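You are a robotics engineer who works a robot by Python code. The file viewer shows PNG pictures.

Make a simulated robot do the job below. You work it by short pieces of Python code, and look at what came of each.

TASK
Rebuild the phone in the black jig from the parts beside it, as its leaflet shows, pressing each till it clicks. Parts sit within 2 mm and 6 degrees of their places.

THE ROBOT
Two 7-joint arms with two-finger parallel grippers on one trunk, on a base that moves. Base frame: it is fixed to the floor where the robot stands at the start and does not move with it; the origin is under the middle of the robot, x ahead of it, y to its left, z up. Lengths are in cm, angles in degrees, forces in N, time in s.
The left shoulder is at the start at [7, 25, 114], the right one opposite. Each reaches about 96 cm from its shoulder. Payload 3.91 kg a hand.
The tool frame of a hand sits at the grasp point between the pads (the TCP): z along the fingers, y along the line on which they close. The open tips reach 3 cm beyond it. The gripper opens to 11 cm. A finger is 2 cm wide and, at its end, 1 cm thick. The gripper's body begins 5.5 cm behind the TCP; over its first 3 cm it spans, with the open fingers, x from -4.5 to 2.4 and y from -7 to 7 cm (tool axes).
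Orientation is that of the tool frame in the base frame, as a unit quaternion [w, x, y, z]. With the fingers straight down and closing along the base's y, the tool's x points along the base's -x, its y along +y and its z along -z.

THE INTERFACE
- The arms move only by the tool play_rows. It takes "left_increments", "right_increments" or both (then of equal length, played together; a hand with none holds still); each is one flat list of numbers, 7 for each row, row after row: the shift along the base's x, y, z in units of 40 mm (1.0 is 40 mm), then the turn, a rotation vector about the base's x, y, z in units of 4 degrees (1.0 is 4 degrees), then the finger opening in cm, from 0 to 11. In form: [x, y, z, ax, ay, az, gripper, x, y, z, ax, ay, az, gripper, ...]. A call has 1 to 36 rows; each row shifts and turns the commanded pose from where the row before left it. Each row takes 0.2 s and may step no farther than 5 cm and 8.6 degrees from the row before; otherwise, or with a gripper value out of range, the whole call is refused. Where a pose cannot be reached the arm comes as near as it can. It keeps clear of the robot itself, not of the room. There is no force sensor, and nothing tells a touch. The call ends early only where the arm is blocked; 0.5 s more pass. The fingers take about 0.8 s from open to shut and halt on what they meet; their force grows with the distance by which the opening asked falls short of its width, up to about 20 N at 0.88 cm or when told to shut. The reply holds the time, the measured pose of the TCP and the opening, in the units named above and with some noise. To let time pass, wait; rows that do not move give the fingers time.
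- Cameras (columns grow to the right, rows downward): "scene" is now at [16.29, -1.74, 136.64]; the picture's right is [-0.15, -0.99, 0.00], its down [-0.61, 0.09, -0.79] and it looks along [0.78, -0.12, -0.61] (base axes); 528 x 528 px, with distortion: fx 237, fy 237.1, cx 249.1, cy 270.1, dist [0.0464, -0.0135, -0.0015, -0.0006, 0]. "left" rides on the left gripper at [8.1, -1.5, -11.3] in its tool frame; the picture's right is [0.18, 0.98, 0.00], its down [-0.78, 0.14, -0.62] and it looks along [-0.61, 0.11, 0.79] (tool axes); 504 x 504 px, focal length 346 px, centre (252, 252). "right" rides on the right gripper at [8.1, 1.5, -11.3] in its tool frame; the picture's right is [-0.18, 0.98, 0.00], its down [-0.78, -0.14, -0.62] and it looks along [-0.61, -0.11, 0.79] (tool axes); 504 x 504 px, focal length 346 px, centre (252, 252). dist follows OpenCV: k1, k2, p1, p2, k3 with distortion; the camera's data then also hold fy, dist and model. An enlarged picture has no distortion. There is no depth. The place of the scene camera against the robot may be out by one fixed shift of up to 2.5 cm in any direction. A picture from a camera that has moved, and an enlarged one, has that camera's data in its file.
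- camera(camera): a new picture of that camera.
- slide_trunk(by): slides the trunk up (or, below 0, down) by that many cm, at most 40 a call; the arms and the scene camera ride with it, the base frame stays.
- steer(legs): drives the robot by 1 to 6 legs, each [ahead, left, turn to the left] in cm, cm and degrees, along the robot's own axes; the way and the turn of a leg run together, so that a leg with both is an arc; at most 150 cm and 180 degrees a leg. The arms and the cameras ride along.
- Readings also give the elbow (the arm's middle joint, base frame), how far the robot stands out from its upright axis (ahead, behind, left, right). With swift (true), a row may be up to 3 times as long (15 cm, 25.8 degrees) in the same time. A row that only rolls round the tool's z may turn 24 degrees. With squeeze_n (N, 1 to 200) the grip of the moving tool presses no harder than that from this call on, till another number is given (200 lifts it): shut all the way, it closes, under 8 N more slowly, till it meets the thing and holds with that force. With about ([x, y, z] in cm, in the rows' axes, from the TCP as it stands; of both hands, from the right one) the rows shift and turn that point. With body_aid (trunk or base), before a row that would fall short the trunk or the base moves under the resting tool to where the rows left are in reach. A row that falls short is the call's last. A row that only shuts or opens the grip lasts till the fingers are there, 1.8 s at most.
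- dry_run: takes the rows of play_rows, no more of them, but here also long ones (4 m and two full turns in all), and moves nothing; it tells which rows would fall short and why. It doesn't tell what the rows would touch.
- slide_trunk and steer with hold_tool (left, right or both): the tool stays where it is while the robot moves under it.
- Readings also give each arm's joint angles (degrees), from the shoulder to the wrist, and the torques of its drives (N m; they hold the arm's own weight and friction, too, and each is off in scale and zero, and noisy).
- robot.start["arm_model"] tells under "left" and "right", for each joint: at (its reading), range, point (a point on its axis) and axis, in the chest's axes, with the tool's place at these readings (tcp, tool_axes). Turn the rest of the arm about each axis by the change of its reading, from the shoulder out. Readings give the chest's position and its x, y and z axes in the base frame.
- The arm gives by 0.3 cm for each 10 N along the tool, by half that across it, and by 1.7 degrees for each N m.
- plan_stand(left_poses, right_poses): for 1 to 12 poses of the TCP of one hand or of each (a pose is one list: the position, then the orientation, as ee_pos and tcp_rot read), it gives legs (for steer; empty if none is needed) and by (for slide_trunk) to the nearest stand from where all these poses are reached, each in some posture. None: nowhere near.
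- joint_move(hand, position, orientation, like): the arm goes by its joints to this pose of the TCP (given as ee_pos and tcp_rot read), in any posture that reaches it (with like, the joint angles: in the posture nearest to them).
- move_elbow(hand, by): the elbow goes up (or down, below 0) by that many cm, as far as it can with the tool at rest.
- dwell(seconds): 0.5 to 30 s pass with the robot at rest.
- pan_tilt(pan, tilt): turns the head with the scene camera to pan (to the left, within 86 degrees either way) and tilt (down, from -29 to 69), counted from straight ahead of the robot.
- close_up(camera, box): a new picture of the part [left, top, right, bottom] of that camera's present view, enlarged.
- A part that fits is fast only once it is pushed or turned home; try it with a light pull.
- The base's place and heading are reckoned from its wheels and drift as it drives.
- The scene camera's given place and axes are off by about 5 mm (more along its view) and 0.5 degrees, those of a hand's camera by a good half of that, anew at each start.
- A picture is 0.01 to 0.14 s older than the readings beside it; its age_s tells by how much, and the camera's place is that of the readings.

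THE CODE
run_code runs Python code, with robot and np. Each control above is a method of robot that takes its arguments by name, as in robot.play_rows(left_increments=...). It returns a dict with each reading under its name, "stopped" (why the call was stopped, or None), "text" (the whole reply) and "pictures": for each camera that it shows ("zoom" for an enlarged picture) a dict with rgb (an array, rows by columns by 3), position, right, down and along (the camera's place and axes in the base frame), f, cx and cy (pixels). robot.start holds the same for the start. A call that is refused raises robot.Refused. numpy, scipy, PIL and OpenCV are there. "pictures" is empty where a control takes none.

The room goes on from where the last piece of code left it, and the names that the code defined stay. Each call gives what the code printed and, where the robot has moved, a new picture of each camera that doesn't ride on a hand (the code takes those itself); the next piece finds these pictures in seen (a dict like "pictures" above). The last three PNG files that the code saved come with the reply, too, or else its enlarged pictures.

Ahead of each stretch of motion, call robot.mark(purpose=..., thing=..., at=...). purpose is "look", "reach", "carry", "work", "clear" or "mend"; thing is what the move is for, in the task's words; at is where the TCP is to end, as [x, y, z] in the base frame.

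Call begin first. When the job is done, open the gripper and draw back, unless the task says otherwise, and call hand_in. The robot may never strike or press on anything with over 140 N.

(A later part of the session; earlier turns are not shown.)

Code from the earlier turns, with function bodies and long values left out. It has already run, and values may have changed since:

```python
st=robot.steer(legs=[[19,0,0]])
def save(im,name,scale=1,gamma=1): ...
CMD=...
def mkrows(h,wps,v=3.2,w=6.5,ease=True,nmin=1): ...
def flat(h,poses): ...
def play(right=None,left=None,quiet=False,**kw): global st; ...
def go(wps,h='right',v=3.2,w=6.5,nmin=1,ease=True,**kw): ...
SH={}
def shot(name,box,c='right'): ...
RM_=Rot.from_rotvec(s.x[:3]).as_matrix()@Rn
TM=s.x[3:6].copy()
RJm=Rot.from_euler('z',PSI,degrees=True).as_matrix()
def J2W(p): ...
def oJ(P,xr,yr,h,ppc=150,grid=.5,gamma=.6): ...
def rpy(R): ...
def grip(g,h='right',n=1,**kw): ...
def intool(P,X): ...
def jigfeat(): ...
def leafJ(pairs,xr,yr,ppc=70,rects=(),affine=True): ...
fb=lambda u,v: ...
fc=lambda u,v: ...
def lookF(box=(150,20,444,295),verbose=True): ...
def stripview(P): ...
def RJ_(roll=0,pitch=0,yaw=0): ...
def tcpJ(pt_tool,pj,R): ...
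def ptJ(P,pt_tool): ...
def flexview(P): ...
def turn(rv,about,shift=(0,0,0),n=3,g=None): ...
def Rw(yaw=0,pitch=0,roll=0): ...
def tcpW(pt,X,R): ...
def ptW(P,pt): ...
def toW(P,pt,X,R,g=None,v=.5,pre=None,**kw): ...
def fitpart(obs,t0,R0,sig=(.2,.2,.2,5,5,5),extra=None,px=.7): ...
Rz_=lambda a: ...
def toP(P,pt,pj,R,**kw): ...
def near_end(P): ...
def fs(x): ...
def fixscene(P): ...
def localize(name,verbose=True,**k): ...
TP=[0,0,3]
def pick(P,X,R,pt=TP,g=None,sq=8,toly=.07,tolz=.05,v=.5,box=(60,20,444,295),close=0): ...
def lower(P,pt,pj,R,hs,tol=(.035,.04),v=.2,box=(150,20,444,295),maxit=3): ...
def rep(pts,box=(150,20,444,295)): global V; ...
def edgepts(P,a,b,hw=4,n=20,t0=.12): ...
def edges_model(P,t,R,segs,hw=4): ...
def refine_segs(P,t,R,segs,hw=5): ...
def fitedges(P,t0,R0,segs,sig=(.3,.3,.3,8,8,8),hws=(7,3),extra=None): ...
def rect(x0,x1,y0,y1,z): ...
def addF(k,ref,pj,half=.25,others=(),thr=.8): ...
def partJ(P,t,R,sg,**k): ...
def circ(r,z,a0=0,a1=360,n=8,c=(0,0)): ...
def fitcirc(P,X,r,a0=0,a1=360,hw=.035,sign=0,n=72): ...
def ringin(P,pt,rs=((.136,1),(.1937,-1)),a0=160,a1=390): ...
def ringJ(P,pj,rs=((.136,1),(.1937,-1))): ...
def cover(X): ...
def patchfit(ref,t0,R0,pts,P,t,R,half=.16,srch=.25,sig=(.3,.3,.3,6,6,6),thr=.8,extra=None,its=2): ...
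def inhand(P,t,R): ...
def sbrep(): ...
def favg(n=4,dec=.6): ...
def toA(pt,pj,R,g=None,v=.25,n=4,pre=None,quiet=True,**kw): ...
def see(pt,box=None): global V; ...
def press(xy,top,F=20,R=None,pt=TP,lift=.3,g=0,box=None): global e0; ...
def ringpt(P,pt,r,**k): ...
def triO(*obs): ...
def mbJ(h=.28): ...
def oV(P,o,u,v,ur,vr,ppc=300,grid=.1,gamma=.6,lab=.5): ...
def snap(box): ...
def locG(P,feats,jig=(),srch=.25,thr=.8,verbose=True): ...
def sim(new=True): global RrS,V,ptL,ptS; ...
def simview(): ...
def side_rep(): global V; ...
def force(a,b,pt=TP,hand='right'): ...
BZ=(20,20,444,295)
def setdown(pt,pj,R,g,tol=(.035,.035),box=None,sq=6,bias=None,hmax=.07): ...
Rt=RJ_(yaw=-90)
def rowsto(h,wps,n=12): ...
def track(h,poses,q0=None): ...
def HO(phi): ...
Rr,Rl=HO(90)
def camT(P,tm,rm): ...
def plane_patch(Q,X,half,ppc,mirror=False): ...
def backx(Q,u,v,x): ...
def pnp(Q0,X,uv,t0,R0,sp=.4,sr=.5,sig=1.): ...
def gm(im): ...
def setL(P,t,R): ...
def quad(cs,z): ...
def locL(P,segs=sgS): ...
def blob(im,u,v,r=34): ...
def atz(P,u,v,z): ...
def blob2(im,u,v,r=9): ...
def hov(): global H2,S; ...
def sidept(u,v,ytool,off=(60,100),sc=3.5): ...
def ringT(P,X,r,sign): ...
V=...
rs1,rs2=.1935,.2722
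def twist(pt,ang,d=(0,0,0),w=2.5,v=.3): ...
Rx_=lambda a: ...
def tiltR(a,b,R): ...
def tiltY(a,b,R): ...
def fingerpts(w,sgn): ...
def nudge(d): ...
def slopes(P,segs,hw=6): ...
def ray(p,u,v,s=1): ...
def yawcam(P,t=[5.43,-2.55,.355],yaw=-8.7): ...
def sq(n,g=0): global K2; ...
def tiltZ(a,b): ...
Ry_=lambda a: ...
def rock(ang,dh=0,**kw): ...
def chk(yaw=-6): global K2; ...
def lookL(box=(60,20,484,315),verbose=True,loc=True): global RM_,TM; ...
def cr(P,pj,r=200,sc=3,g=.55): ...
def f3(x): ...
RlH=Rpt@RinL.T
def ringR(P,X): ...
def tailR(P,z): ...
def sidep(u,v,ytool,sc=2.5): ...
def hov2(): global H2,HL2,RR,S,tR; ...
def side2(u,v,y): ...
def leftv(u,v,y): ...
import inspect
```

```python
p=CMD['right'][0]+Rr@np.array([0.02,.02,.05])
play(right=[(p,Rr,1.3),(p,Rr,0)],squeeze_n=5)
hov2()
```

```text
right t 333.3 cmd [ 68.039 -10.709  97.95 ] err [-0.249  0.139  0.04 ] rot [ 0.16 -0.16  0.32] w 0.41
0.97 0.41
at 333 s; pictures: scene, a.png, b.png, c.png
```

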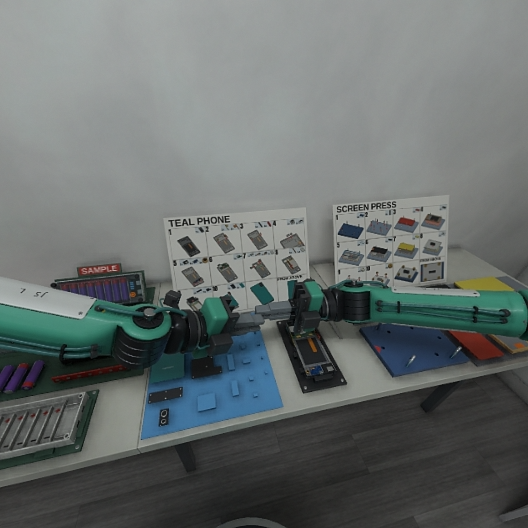

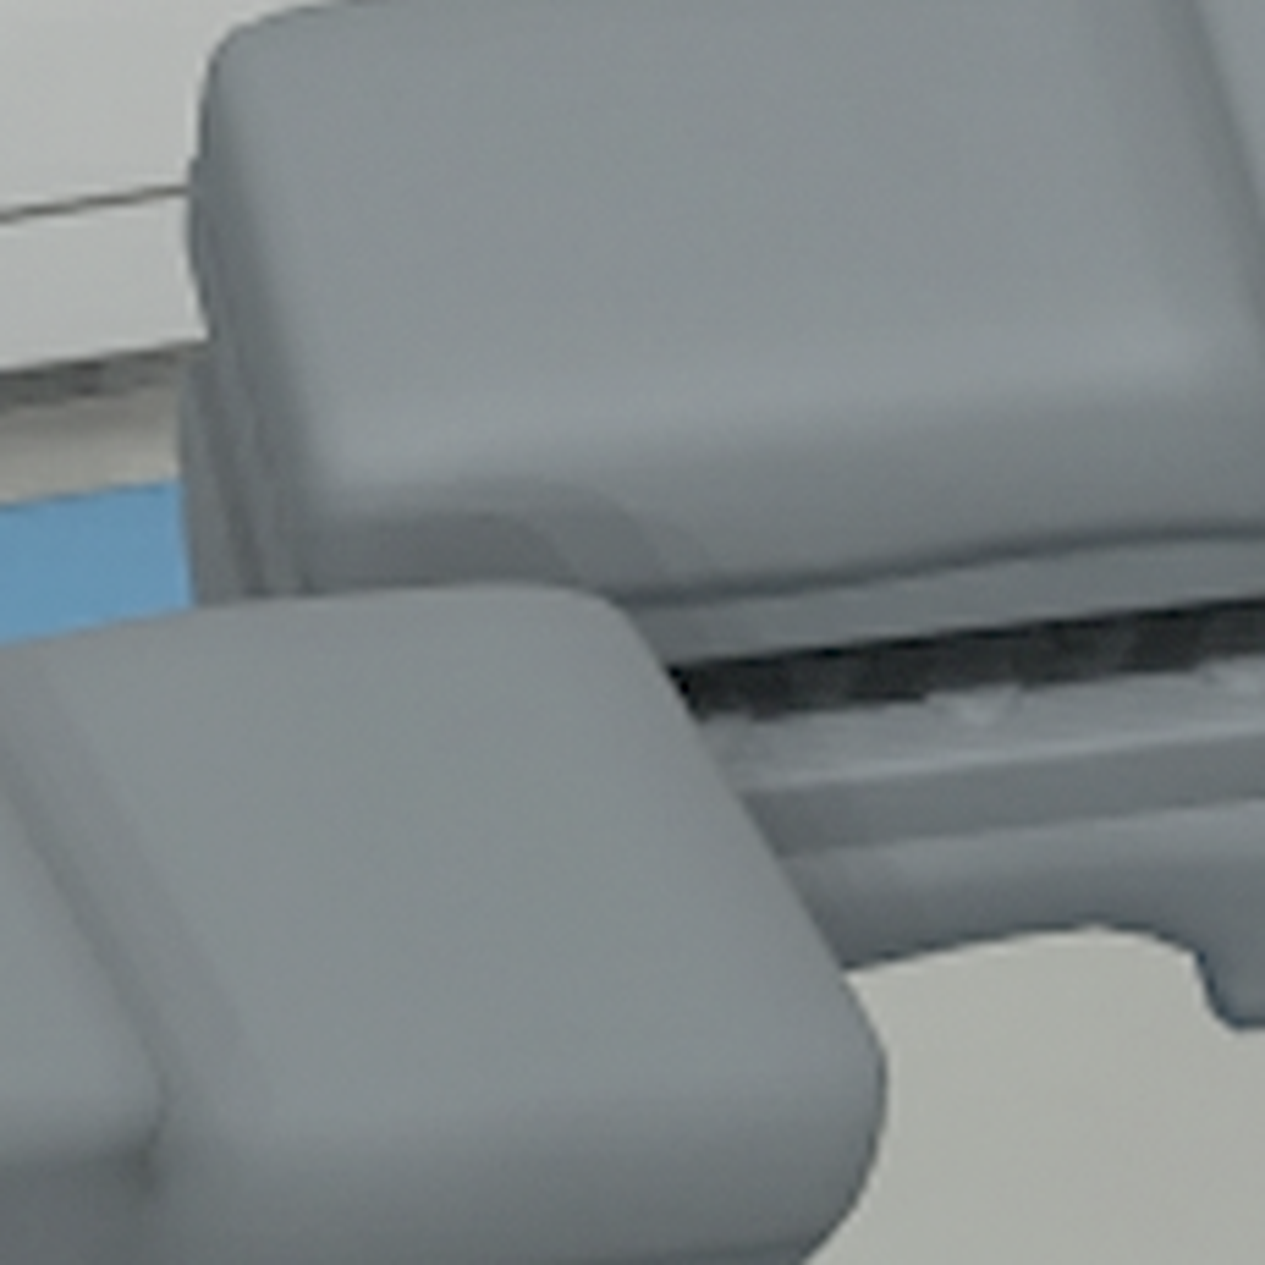

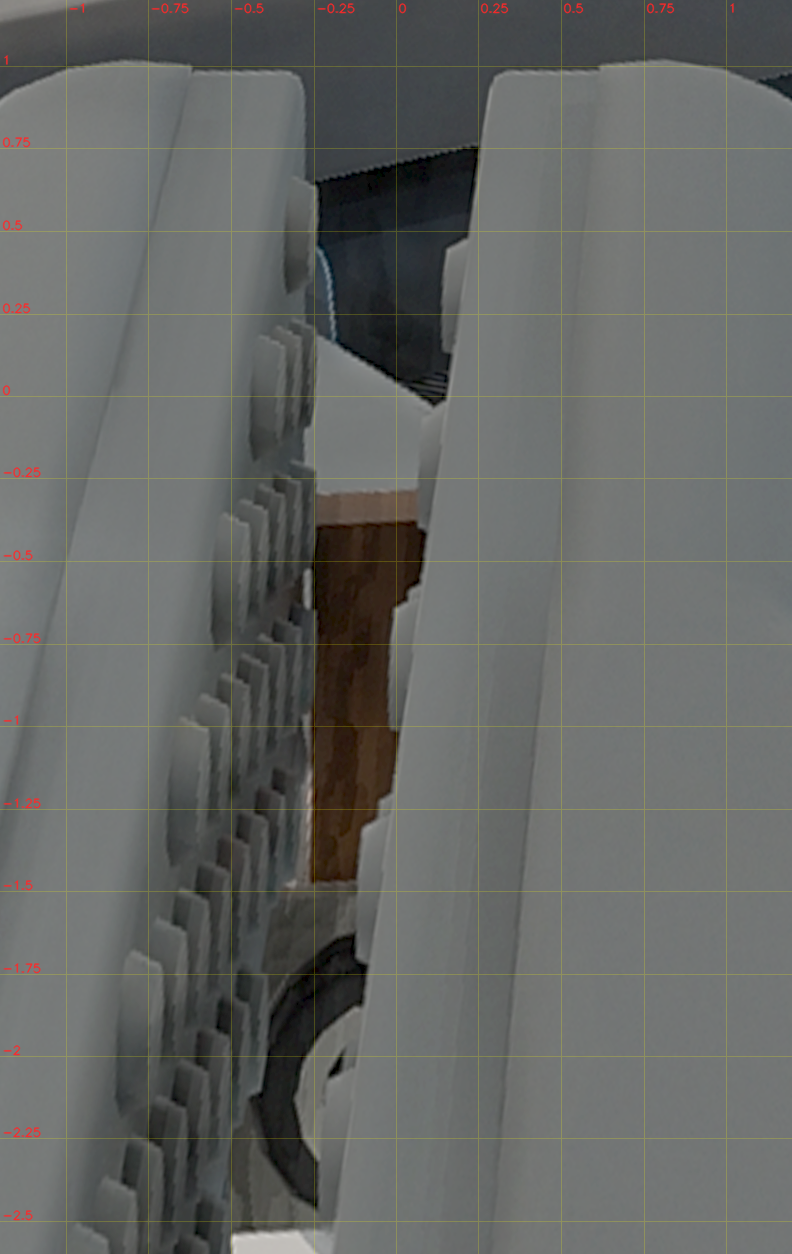

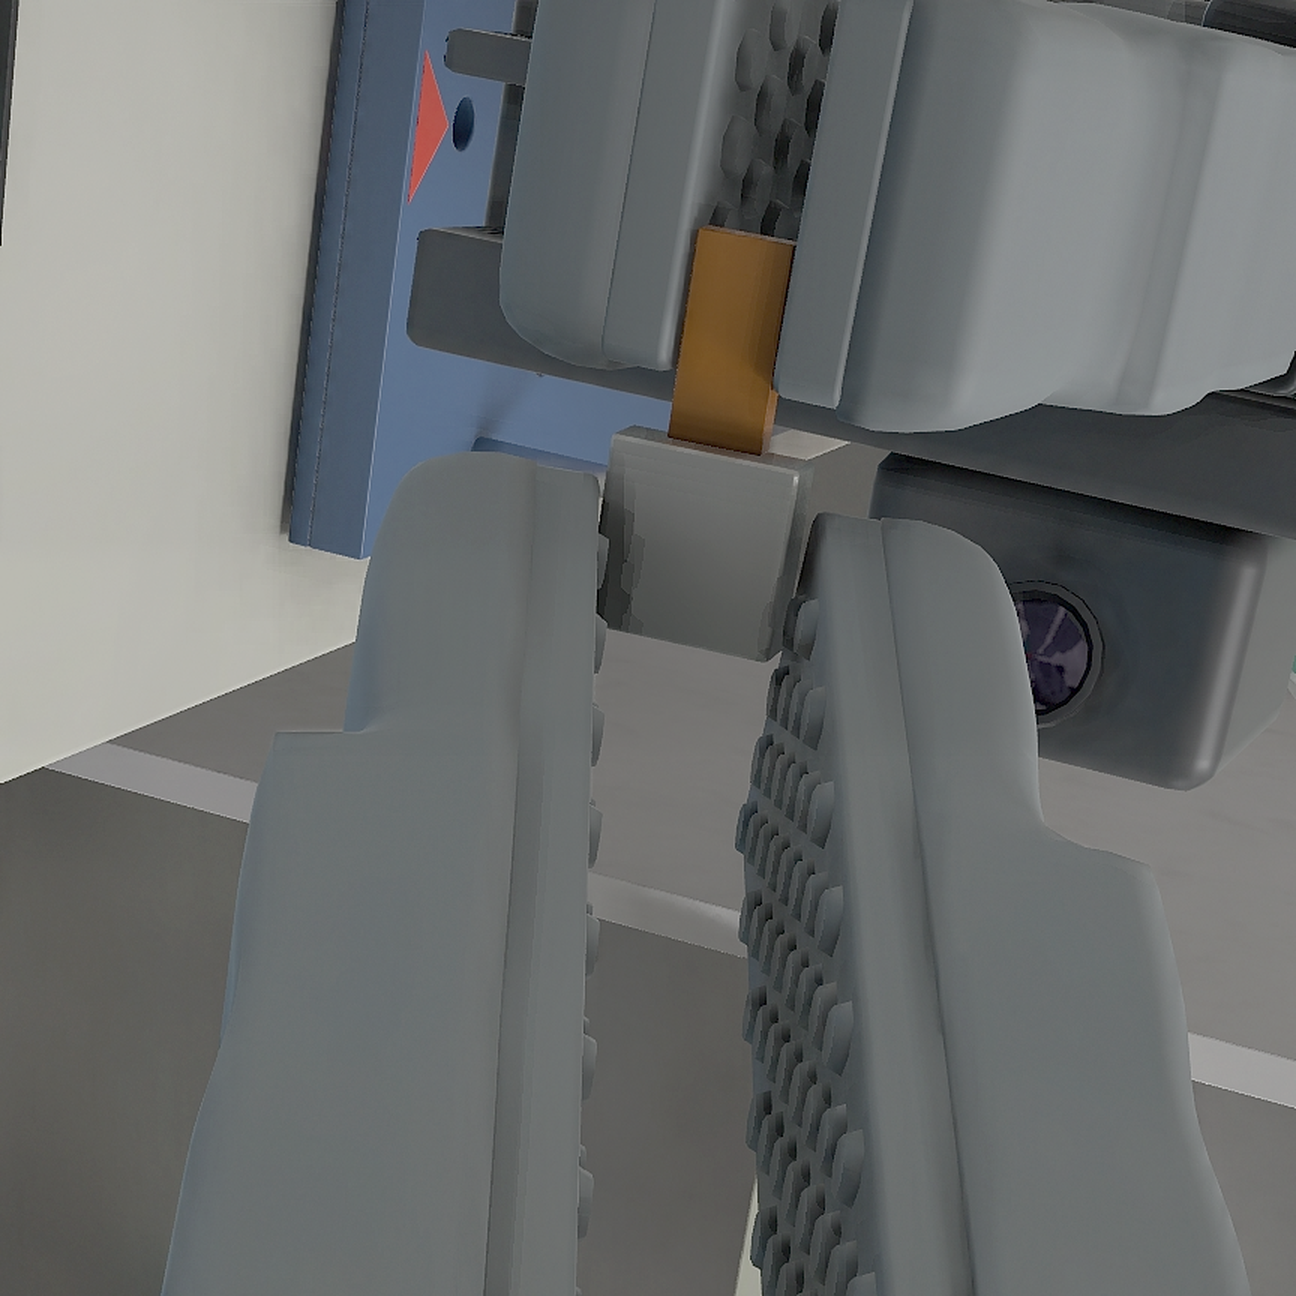

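```python
H2g=H2
grip(0,squeeze_n=11,quiet=True)
robot.mark(purpose='clear',thing='small rear camera',at=list((CMD['left'][0]+[0,2.5,0]).round(1)))
grip(2.0,h='left',squeeze_n=11,quiet=True)
hov2()
```

```text
1.95 0.42
at 335 s; pictures: scene, a.png, b.png, c.png
```

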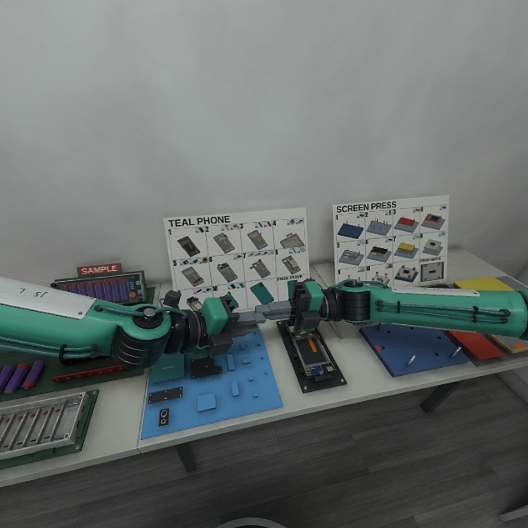

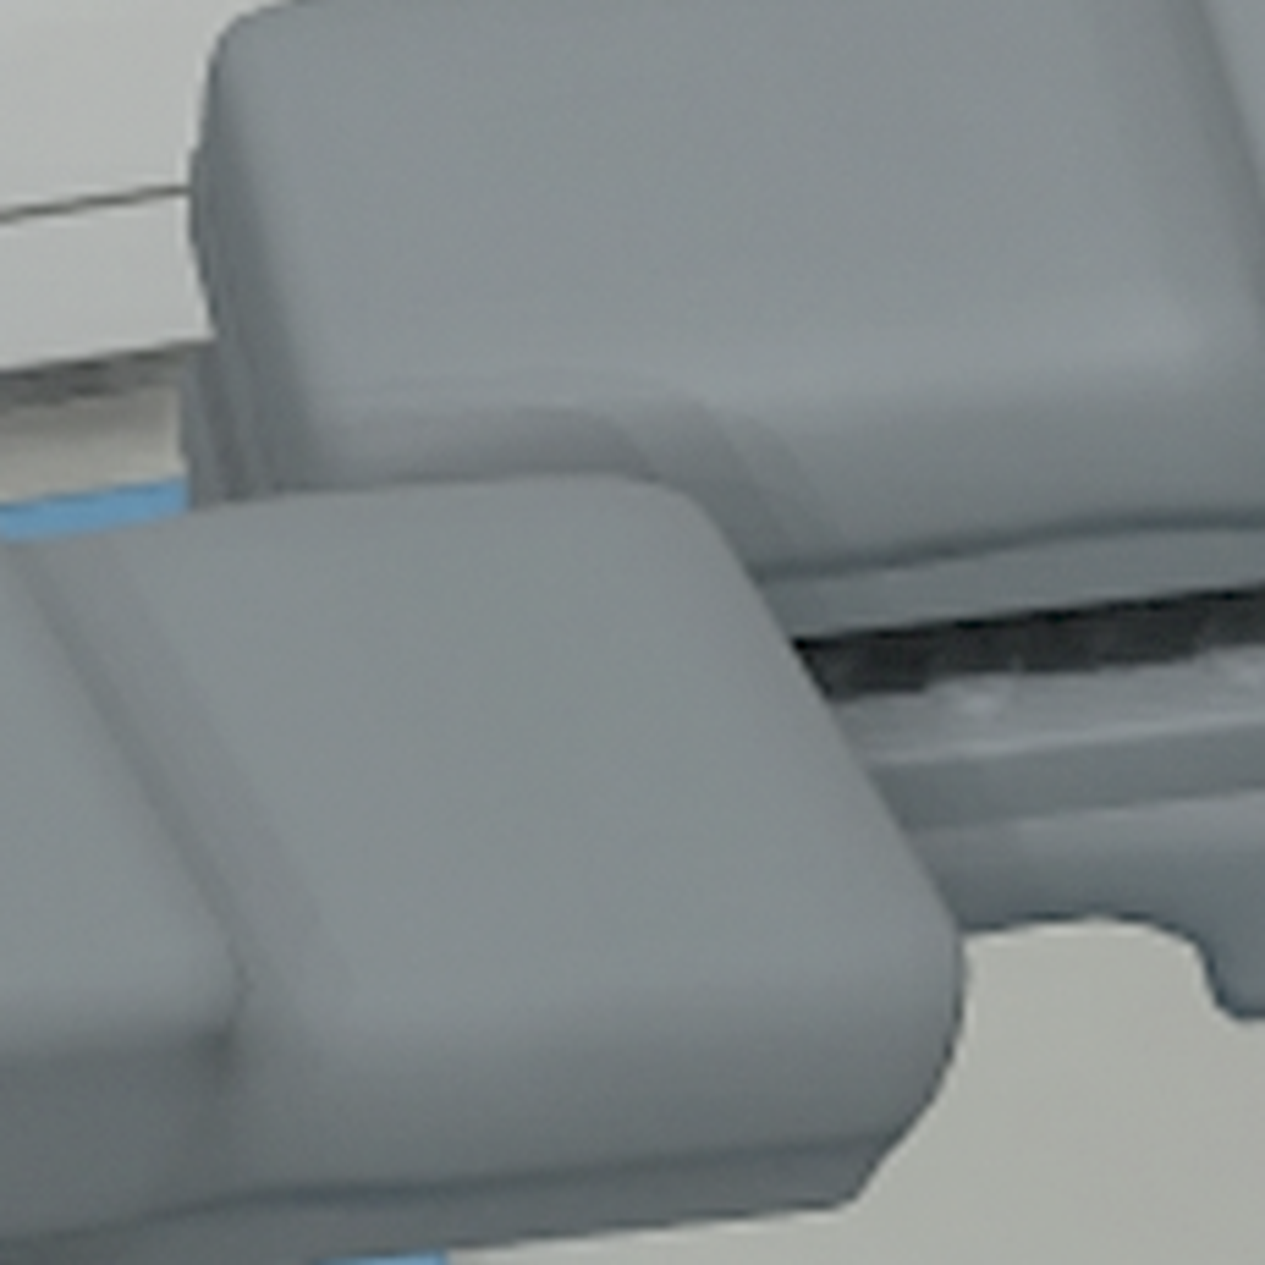

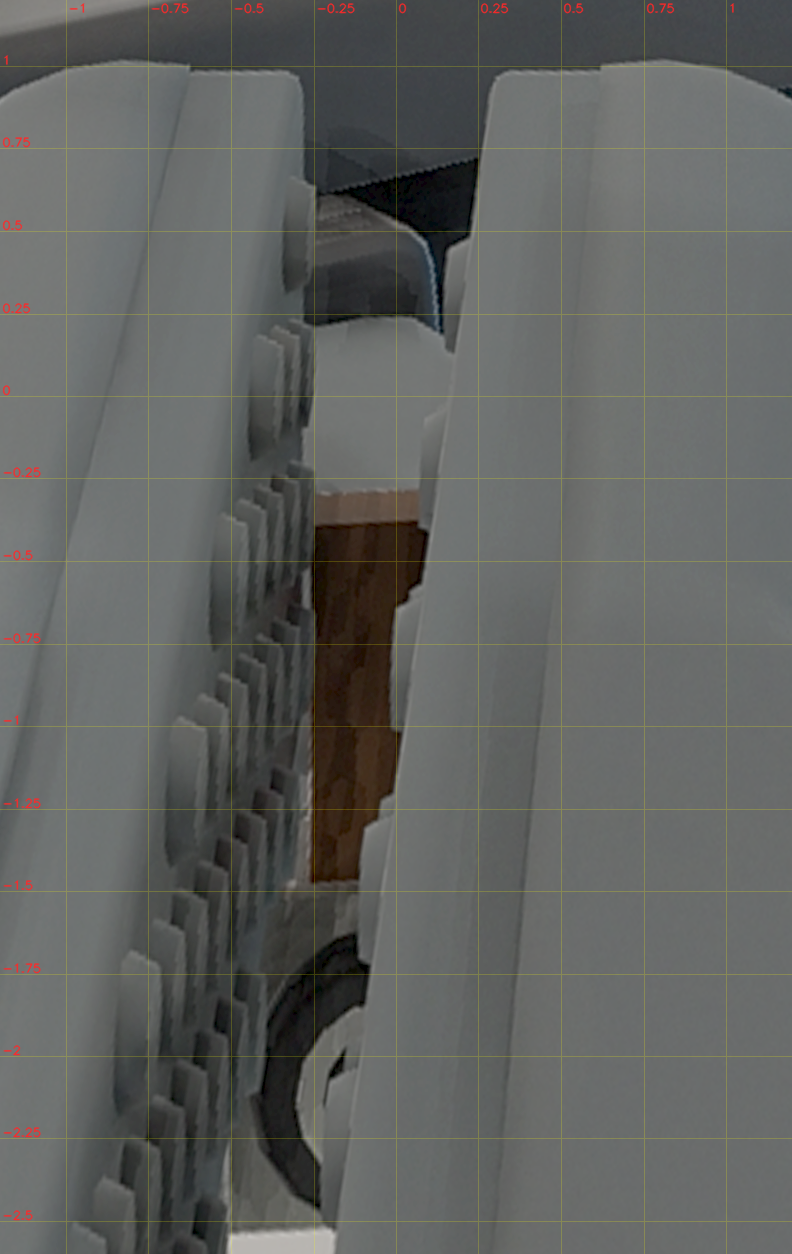

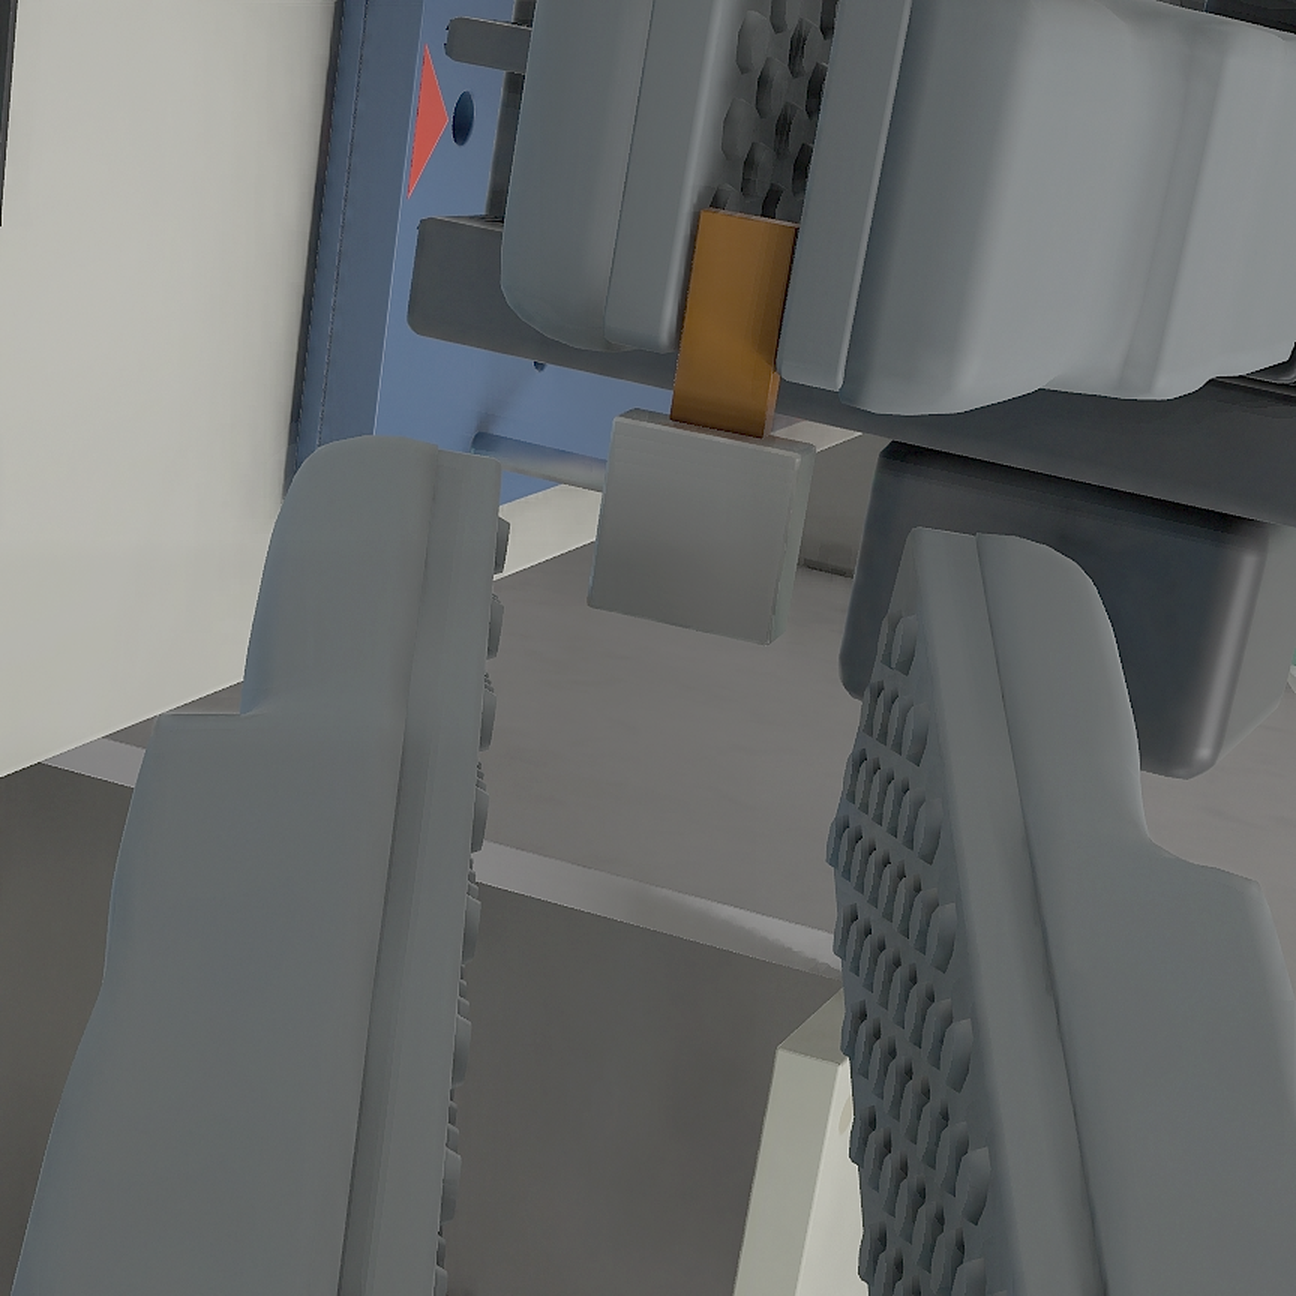

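```python
pl=CMD['left'][0]-RlH[:,2]*4.0
robot.mark(purpose='clear',thing='small rear camera',at=list(pl.round(1)))
go([(pl,None,None)],h='left',v=1.6)
H2=shot('H2',[180,130,324,274],'right'); S=fixscene(dict(robot.close_up(camera='scene',box=[244,292,286,334])['pictures']['zoom'])); tR,RR=H2['tcp']
Ss=[S]+[fixscene(dict(robot.close_up(camera='scene',box=[244,292,286,334])['pictures']['zoom'])) for i in range(5)]
im=np.mean([s['rgb'].astype(float) for s in Ss],0).astype(np.uint8)
save(im[170:400,100:330],'a.png',scale=5.5,gamma=.6)
```

```text
left t 336.1 cmd [ 63.179  -2.38  100.581] err [ 0.061  0.34  -0.001] rot [-0.24  0.05 -0.05] w 1.95
at 336 s; pictures: scene, a.png
```

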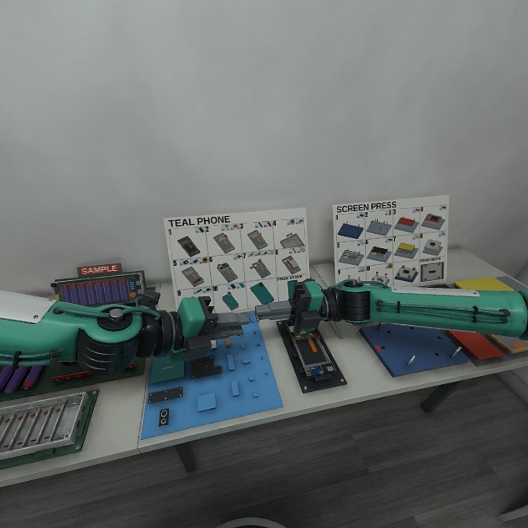

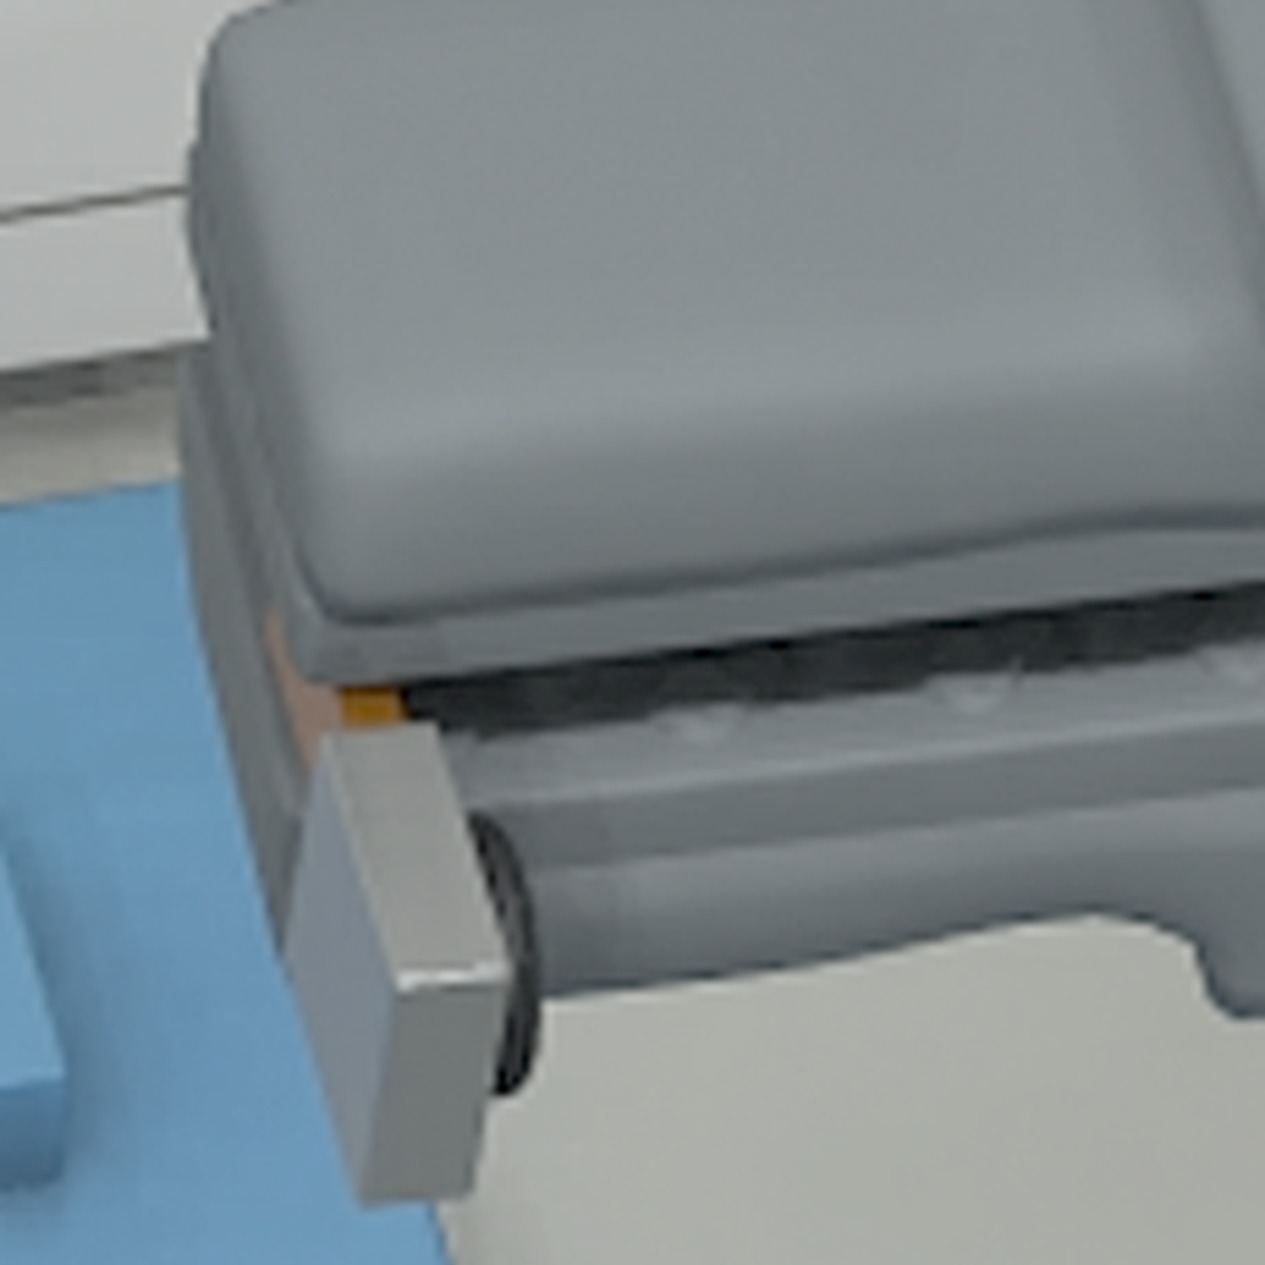

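```python
fc=side2(308,687,-.28); print('finger corner',fc)
off=np.array([-1.0,-.28,3.0])-fc
for nm,u,v,y in (('root bot',320,736,-.5),('root top',436,724,-.5),('end bot',396,980,-.5),('end top',508,968,-.5),('end bot2',360,1208,.5),('end top2',470,1197,.5),('tail bot',341,690,-.245),('tail top',400,688,-.245)):
    print(nm,side2(u,v,y)+off)
print('finger pad line',side2(1265,583,-.28)+off)
save(oV(camT(H2,TM,RM_),[0,0,2.8],[0,1,0],[1,0,0],(-1.0,.6),(-2.8,0),ppc=500,grid=.1,gamma=.55,lab=.25),'b.png')
print(Rt,RJm, rpy(RJm.T@Rt))
```

```text
finger corner [-1.048 -0.272  2.891]
root bot [-1.386 -0.5    3.042]
root top [-1.391 -0.501  2.694]
end bot [-2.337 -0.5    2.993]
end top [-2.341 -0.501  2.661]
end bot2 [-2.331  0.5    3.064]
end top2 [-2.339  0.499  2.736]
tail bot [-0.996 -0.245  2.898]
tail top [-1.014 -0.246  2.722]
finger pad line [-1.021 -0.288  0.079]
[[-0.05   0.999  0.   ]
 [ 0.999  0.05   0.   ]
 [ 0.     0.    -1.   ]] [[ 0.999 -0.05   0.   ]
 [ 0.05   0.999  0.   ]
 [ 0.     0.     1.   ]] [  0.   0. -90.]
at 336 s; pictures: b.png
```

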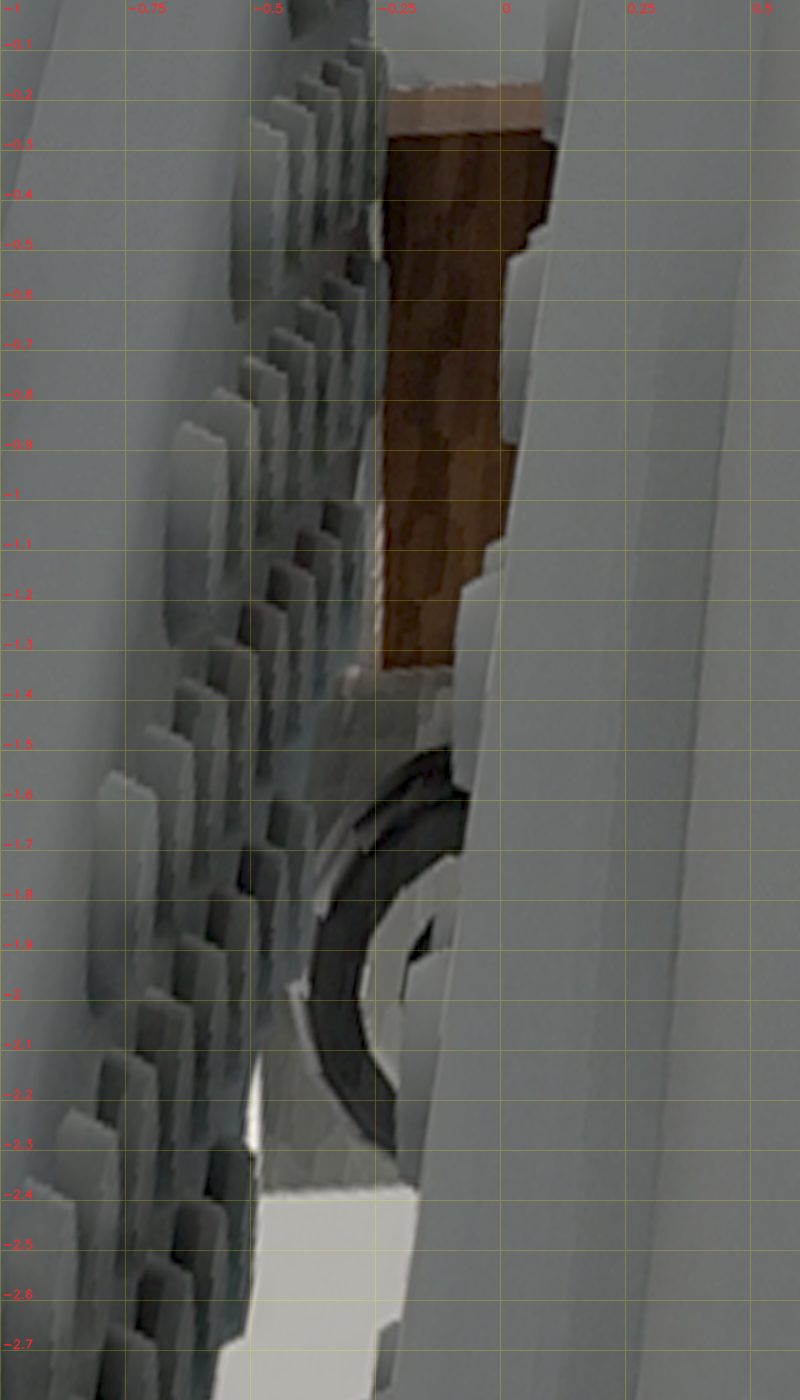

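```python
PC=np.array([-1.79,.02,2.72])
Rc=Rt@Ry_(4)
print(Rc@np.array([-1,0,0]))
e=np.array([-.1,.18,-.03])
tgt=J2W(tcpJ(PC,[5.515,-2.55,1.7],Rc))-e
Rcc=Rz_(-.8)@Rc
rr=mkrows('right',[(CMD['right'][0]+[0,-2,0],None,None),(tgt+[0,0,5],Rcc,None),(tgt,None,None)],v=2.6,w=6.5)
rl=mkrows('left',[(CMD['left'][0]+[-1,6,1.5],None,None),([58,34,102],Rw(-60),2.0)],v=3.2,w=6.5)
rr=[tuple(CMD['right'])]*2+rr
n=max(len(rr),len(rl)); rr+=[rr[-1]]*(n-len(rr)); rl+=[rl[-1]]*(n-len(rl))
print(n,tgt)
print(robot.dry_run(right_increments=flat('right',rr),left_increments=flat('left',rl))['text'][:600])
```

```text
[ 0.05  -0.996 -0.07 ]
25 [ 74.524 -23.203  86.348]
left hand would fall short: row 6, 7, 8, 9, 10, 11, 12, 13, 14, 15, 16, 18 (row 6: joint 4 at its end (1 is at the shoulder); short by 0.8 cm and 3.0 degrees; another posture of the arm reaches the last pose; with body_aid the robot looks for a place from which the rows are in reach)
at 336 s; pictures: scene
```

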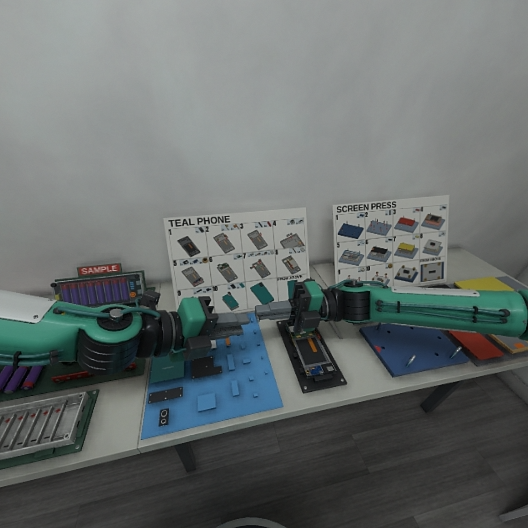

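```python
print(st['left_joint angles'],[j['range'] for j in robot.start['arm_model']['left']['joints']] if 'joints' in robot.start['arm_model']['left'] else robot.start['arm_model']['left'])
for wp in ([([70,6,102],None,None),([68,30,102],Rw(-60),2.0)],
           [([66,30,100],Rw(-60),2.0)],
           [([68,12,100],Rw(-60,0,0),None),([62,32,100],Rw(-60),2.0)],
           [([70,28,100],Rw(0),2.0)],
           [([70,28,100],Rw(60),2.0)]):
    rl=mkrows('left',wp,v=3.2,w=6.5)
    print(len(rl),robot.dry_run(left_increments=flat('left',rl))['text'][:260])
save(np.zeros((20,20,3),np.uint8),'a.png')
```

```text
[107.2, 38.9, -120.0, 135.1, 0.1, -21.2, -3.1] {'at': [79.4, 34.15, -60.14, 108.25, 88.61, -115.26, 71.45], 'range': [[-66.0, 170.0], [-23.0, 147.0], [-147.0, 147.0], [2.0, 144.0], [-164.0, 164.0], [-115.0, 115.0], [-172.0, 172.0]], 'point': [[6.58, 17.5, 0.05], [6.58, 25.06, 0.04], [16.34, 31.79, -1.75], [40.27, 46.08, -5.13], [45.55, 36.54, -0.08], [52.72, 14.98, 10.71], [52.76, 14.97, 5.21]], 'axis': [[0.0, -1.0, 0.0005], [0.1803, 0.0005, 0.9836], [-0.814, -0.5613, 0.1495], [0.1185, -0.4125, -0.9032], [-0.285, 0.8572, -0.4289], [-0.948, -0.3182, -0.006], [-0.0065, 0.0004, 1.0]], 'slides': [False, False, False, False, False, False, False], 'tcp': [52.84, 14.97, -8.29], 'tool_axes': [[-1.0, -0.0001, -0.0065], [-0.0001, 1.0, -0.0004], [0.0065, -0.0004, -1.0]]}
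24 every row is in reach
21 every row is in reach
27 every row is in reach
28 every row is in reach
24 every row is in reach
at 336 s; pictures: scene, a.png
```

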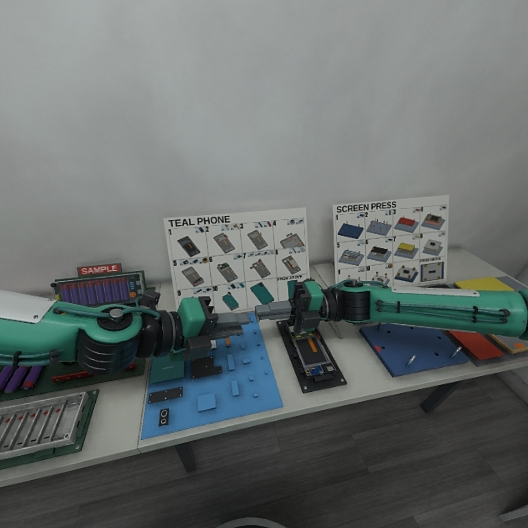

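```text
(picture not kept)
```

```python
rl=mkrows('left',[([64,33,102],Rw(-60),2.0)],v=3.2,w=6.5)
rr=mkrows('right',[(tgt+[0,0,4],Rcc,None),(tgt,None,None)],v=2.6,w=6.5)
rr=[tuple(CMD['right'])]*2+rr
n=max(len(rr),len(rl)); rr+=[rr[-1]]*(n-len(rr)); rl+=[rl[-1]]*(n-len(rl))
tx=robot.dry_run(right_increments=flat('right',rr),left_increments=flat('left',rl))['text']; print(n,tx[:300])
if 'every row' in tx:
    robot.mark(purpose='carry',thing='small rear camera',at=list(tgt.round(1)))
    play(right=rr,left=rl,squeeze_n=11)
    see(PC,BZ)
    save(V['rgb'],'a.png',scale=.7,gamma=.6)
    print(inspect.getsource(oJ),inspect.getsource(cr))
```

```text
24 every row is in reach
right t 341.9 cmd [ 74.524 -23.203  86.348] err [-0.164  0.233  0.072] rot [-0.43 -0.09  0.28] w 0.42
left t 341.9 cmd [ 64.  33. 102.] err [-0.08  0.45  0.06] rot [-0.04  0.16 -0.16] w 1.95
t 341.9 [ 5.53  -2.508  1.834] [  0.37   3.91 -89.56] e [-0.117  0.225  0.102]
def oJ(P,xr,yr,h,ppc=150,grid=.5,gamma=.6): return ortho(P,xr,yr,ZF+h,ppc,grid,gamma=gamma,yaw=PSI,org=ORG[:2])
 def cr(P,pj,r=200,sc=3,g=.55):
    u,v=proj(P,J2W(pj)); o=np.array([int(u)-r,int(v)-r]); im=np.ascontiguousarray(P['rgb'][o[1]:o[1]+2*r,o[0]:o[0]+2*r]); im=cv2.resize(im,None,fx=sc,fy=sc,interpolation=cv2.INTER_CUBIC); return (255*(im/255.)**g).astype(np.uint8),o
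at 342 s; pictures: scene, a.png
```

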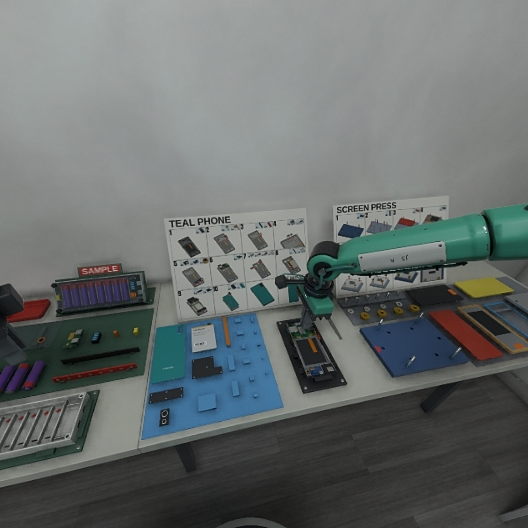

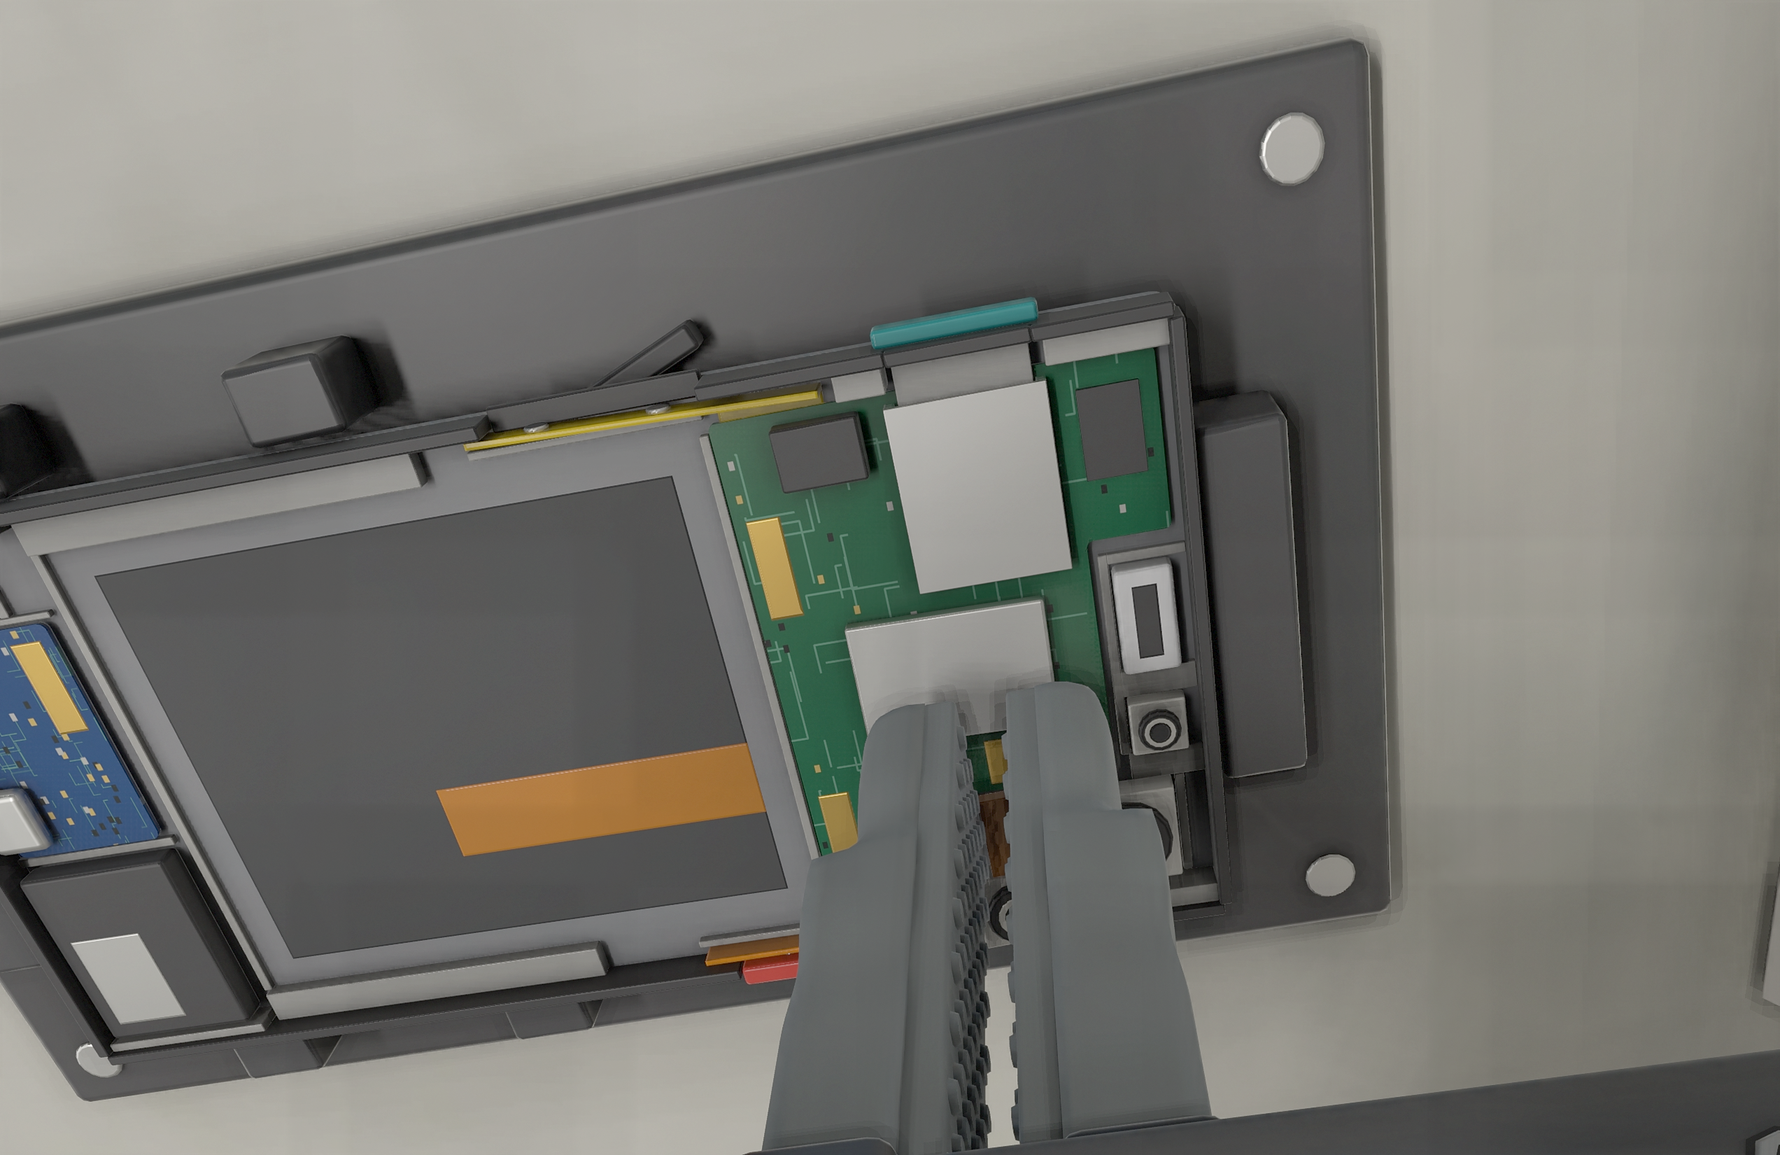

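```python
ks=[k for k in SH if 'T' in SH[k]]
for k in ks[-60:]:
    P=SH[k]
    try: print(k,P.get('cam'),ptJ(P,TP).round(2),rpy(RJm.T@P['T'][1]),P.get('w'))
    except Exception as ex: print(k,ex)
print([k for k in SH if 'T' not in SH[k]])
save(np.zeros((20,20,3),np.uint8),'a.png')
```

```text
v144 right [5.8  5.79 0.06] [ -0.05  -0.07 -89.09] 0.01
v145 right [5.78 5.04 0.02] [ -0.08   0.13 -89.01] 0.01
v146 right [5.78 5.01 0.09] [  0.06   0.23 -88.86] 0.01
v147 right [5.77 4.99 0.11] [  0.1    0.78 -88.58] 0.01
v148 right [5.78 5.47 2.09] [  0.07  -0.26 -88.91] 3.05
v149 right [-4.93 16.27  0.91] [ -0.04  -0.25 -89.92] 2.19
v150 right [-4.91 16.29 -0.58] [ -0.18  -0.09 -90.26] 2.12
v151 right [-4.88 16.27 -0.45] [ -0.22  -0.18 -90.18] 1.26
v152 right [-4.79 16.23 -0.48] [ -0.23   0.32 -90.25] 1.86
v153 right [-4.92 16.26 -0.55] [  0.06   0.1  -90.24] 1.28
v154 right [ 7.11 -2.67  1.33] [  0.21  -0.32 -90.25] 1.28
v155 right [ 6.86 -2.56  0.77] [  0.26   0.06 -89.75] 1.28
v156 right [ 6.87 -2.57  0.73] [  0.28   0.02 -89.73] 1.28
v157 right [ 7.08 -2.59  0.74] [  0.25   0.05 -89.76] 1.28
v158 right [ 7.01 -2.6   0.73] [  0.05   0.14 -89.7 ] 1.28
v159 right [ 6.89 -2.63  0.74] [ -0.13   0.14 -89.82] 1.77
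v160 right [ 6.8  -2.34  0.7 ] [  0.04  -0.23 -90.36] 0.0
v161 right [ 4.08 16.75  0.41] [  0.05  -0.34 -89.97] 3.13
v162 right [ 4.05 16.76 -0.75] [  0.06   0.07 -89.97] 3.13
v163 right [ 4.04 16.67 -0.7 ] [ -0.14   0.1  -90.07] 2.4
v164 right [ 5.16 -0.04  1.28] [  0.04  -0.28 -90.24] 2.39
v165 right [5.1  0.05 0.58] [  0.05   0.15 -89.73] 2.39
v166 right [5.06 0.03 0.59] [ -0.01   0.14 -89.73] 2.84
v167 right [ 5.07 -0.09  0.46] [  0.05   0.11 -90.29] 0.01
v168 right [ 5.08 -0.09  0.45] [  0.09   0.14 -90.23] 0.01
v169 right [ 5.08 -0.1   2.92] [ -0.19  -0.07 -90.27] 3.26
L1 left [-7.43 18.08  1.15] [ -0.3    0.1  -86.11] 1.9
L3 left [-7.34 17.98 -1.33] [ -0.33   0.23 -85.58] 1.25
L4 left [-7.35 18.01 -1.3 ] [ -0.12  -0.05 -85.57] 0.45
v170 right [ 5.5  -3.01  1.46] [  0.23  -0.02 -89.95] 0.91
v171 right [ 5.55 -3.01  0.73] [  0.29  -0.16 -89.88] 0.91
v172 right [ 5.55 -3.02  0.73] [  0.31  -0.16 -89.88] 0.91
v173 right [ 5.54 -3.03  0.73] [  0.33  -0.17 -89.85] 0.91
v174 right [ 5.44 -3.08  0.74] [ -0.24  -0.07 -89.83] 1.46
v175 right [ 4.39 -2.4   0.62] [  0.1   -0.15 -90.07] 1.5
v176 right [ 4.32 -2.33  1.23] [ -0.26   0.08 -90.04] 1.51
v177 right [ 4.37 -2.03  0.66] [ -0.02  -0.2  -99.17] 1.51
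v178 right [ 4.36 -2.21  0.64] [  0.18   0.1  -90.46] 1.5
v179 right [ 5.43 -2.09  1.06] [ -0.05 -17.13 -90.4 ] 1.24
v180 right [ 6.86 -3.19  0.85] [ 16.29 -21.05  -6.68] 2.89
v181 right [ 6.94 -2.97  0.29] [ 16.31 -21.    -5.81] 2.89
v182 right [ 6.79 -3.01  0.3 ] [ 16.3  -20.96  -5.72] 2.89
v183 right [ 6.61 -3.03  0.4 ] [ 16.34 -21.04  -5.8 ] 2.89
v184 right [ 4.24 -3.01  0.81] [ 2.16  2.82 -0.13] 2.2
v185 right [ 4.15 -2.97  0.24] [2.69 2.76 0.4 ] 2.2
v186 right [ 4.13 -2.91  0.27] [2.6  2.9  0.62] 1.76
v187 right [ 4.13 -2.91  0.27] [2.6  2.9  0.61] 1.76
v188 right [ 4.13 -2.93  0.27] [2.63 2.92 0.89] 1.69
v189 right [ 4.11 -2.91  0.27] [2.47 2.98 0.94] 1.78
v190 right [ 4.14 -2.9   0.26] [ 0.91 -0.33 -0.45] 2.1
v191 right [ 4.21 -2.93  0.28] [ 0.85 -4.26 -0.1 ] 1.7
v192 right [ 4.19 -3.21  0.26] [ 1.55 -0.21 -0.  ] 1.14
v193 right [ 4.18 -3.11  0.25] [ 0.88  0.01 -0.13] 1.54
v194 right [ 4.18 -3.11  0.24] [ 0.91  0.03 -0.12] 1.54
v195 right [ 4.04 -3.15  3.44] [ 0.8  -0.04 -0.06] 4.25
l196 left [ 5.39 -1.28  2.37] [  0.09   0.36 -57.43] 1.55
l197 left [ 6.52 -3.68  0.81] [ -0.27  -0.08 -60.28] 1.55
l198 left [ 6.5  -3.67  0.73] [  0.22  -0.27 -60.26] 0.96
l199 left [ 6.35 -3.76  2.85] [  0.38  -0.44 -61.18] 0.97
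v200 right [ 5.5  -0.7   1.68] [  0.37   3.91 -89.56] 0.42
['R1', 'L2', 'R2', 'H1', 'HL1', 'H2', 'HL2']
at 342 s; pictures: a.png
```

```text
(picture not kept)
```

```python
ims=[oJ(SH[k],(4.2,7.0),(-3.9,-.6),.14,ppc=230,grid=.5) for k in ('v195','v169','l199')]
print([i.shape for i in ims])
save(np.vstack([np.hstack(ims[:2]),np.hstack([ims[2],oJ(SH['v174'],(4.2,7.0),(-3.9,-.6),.6,ppc=230,grid=.5)])]),'a.png')
```

```text
[(644, 759, 3), (644, 759, 3), (644, 759, 3)]
at 342 s; pictures: a.png
```

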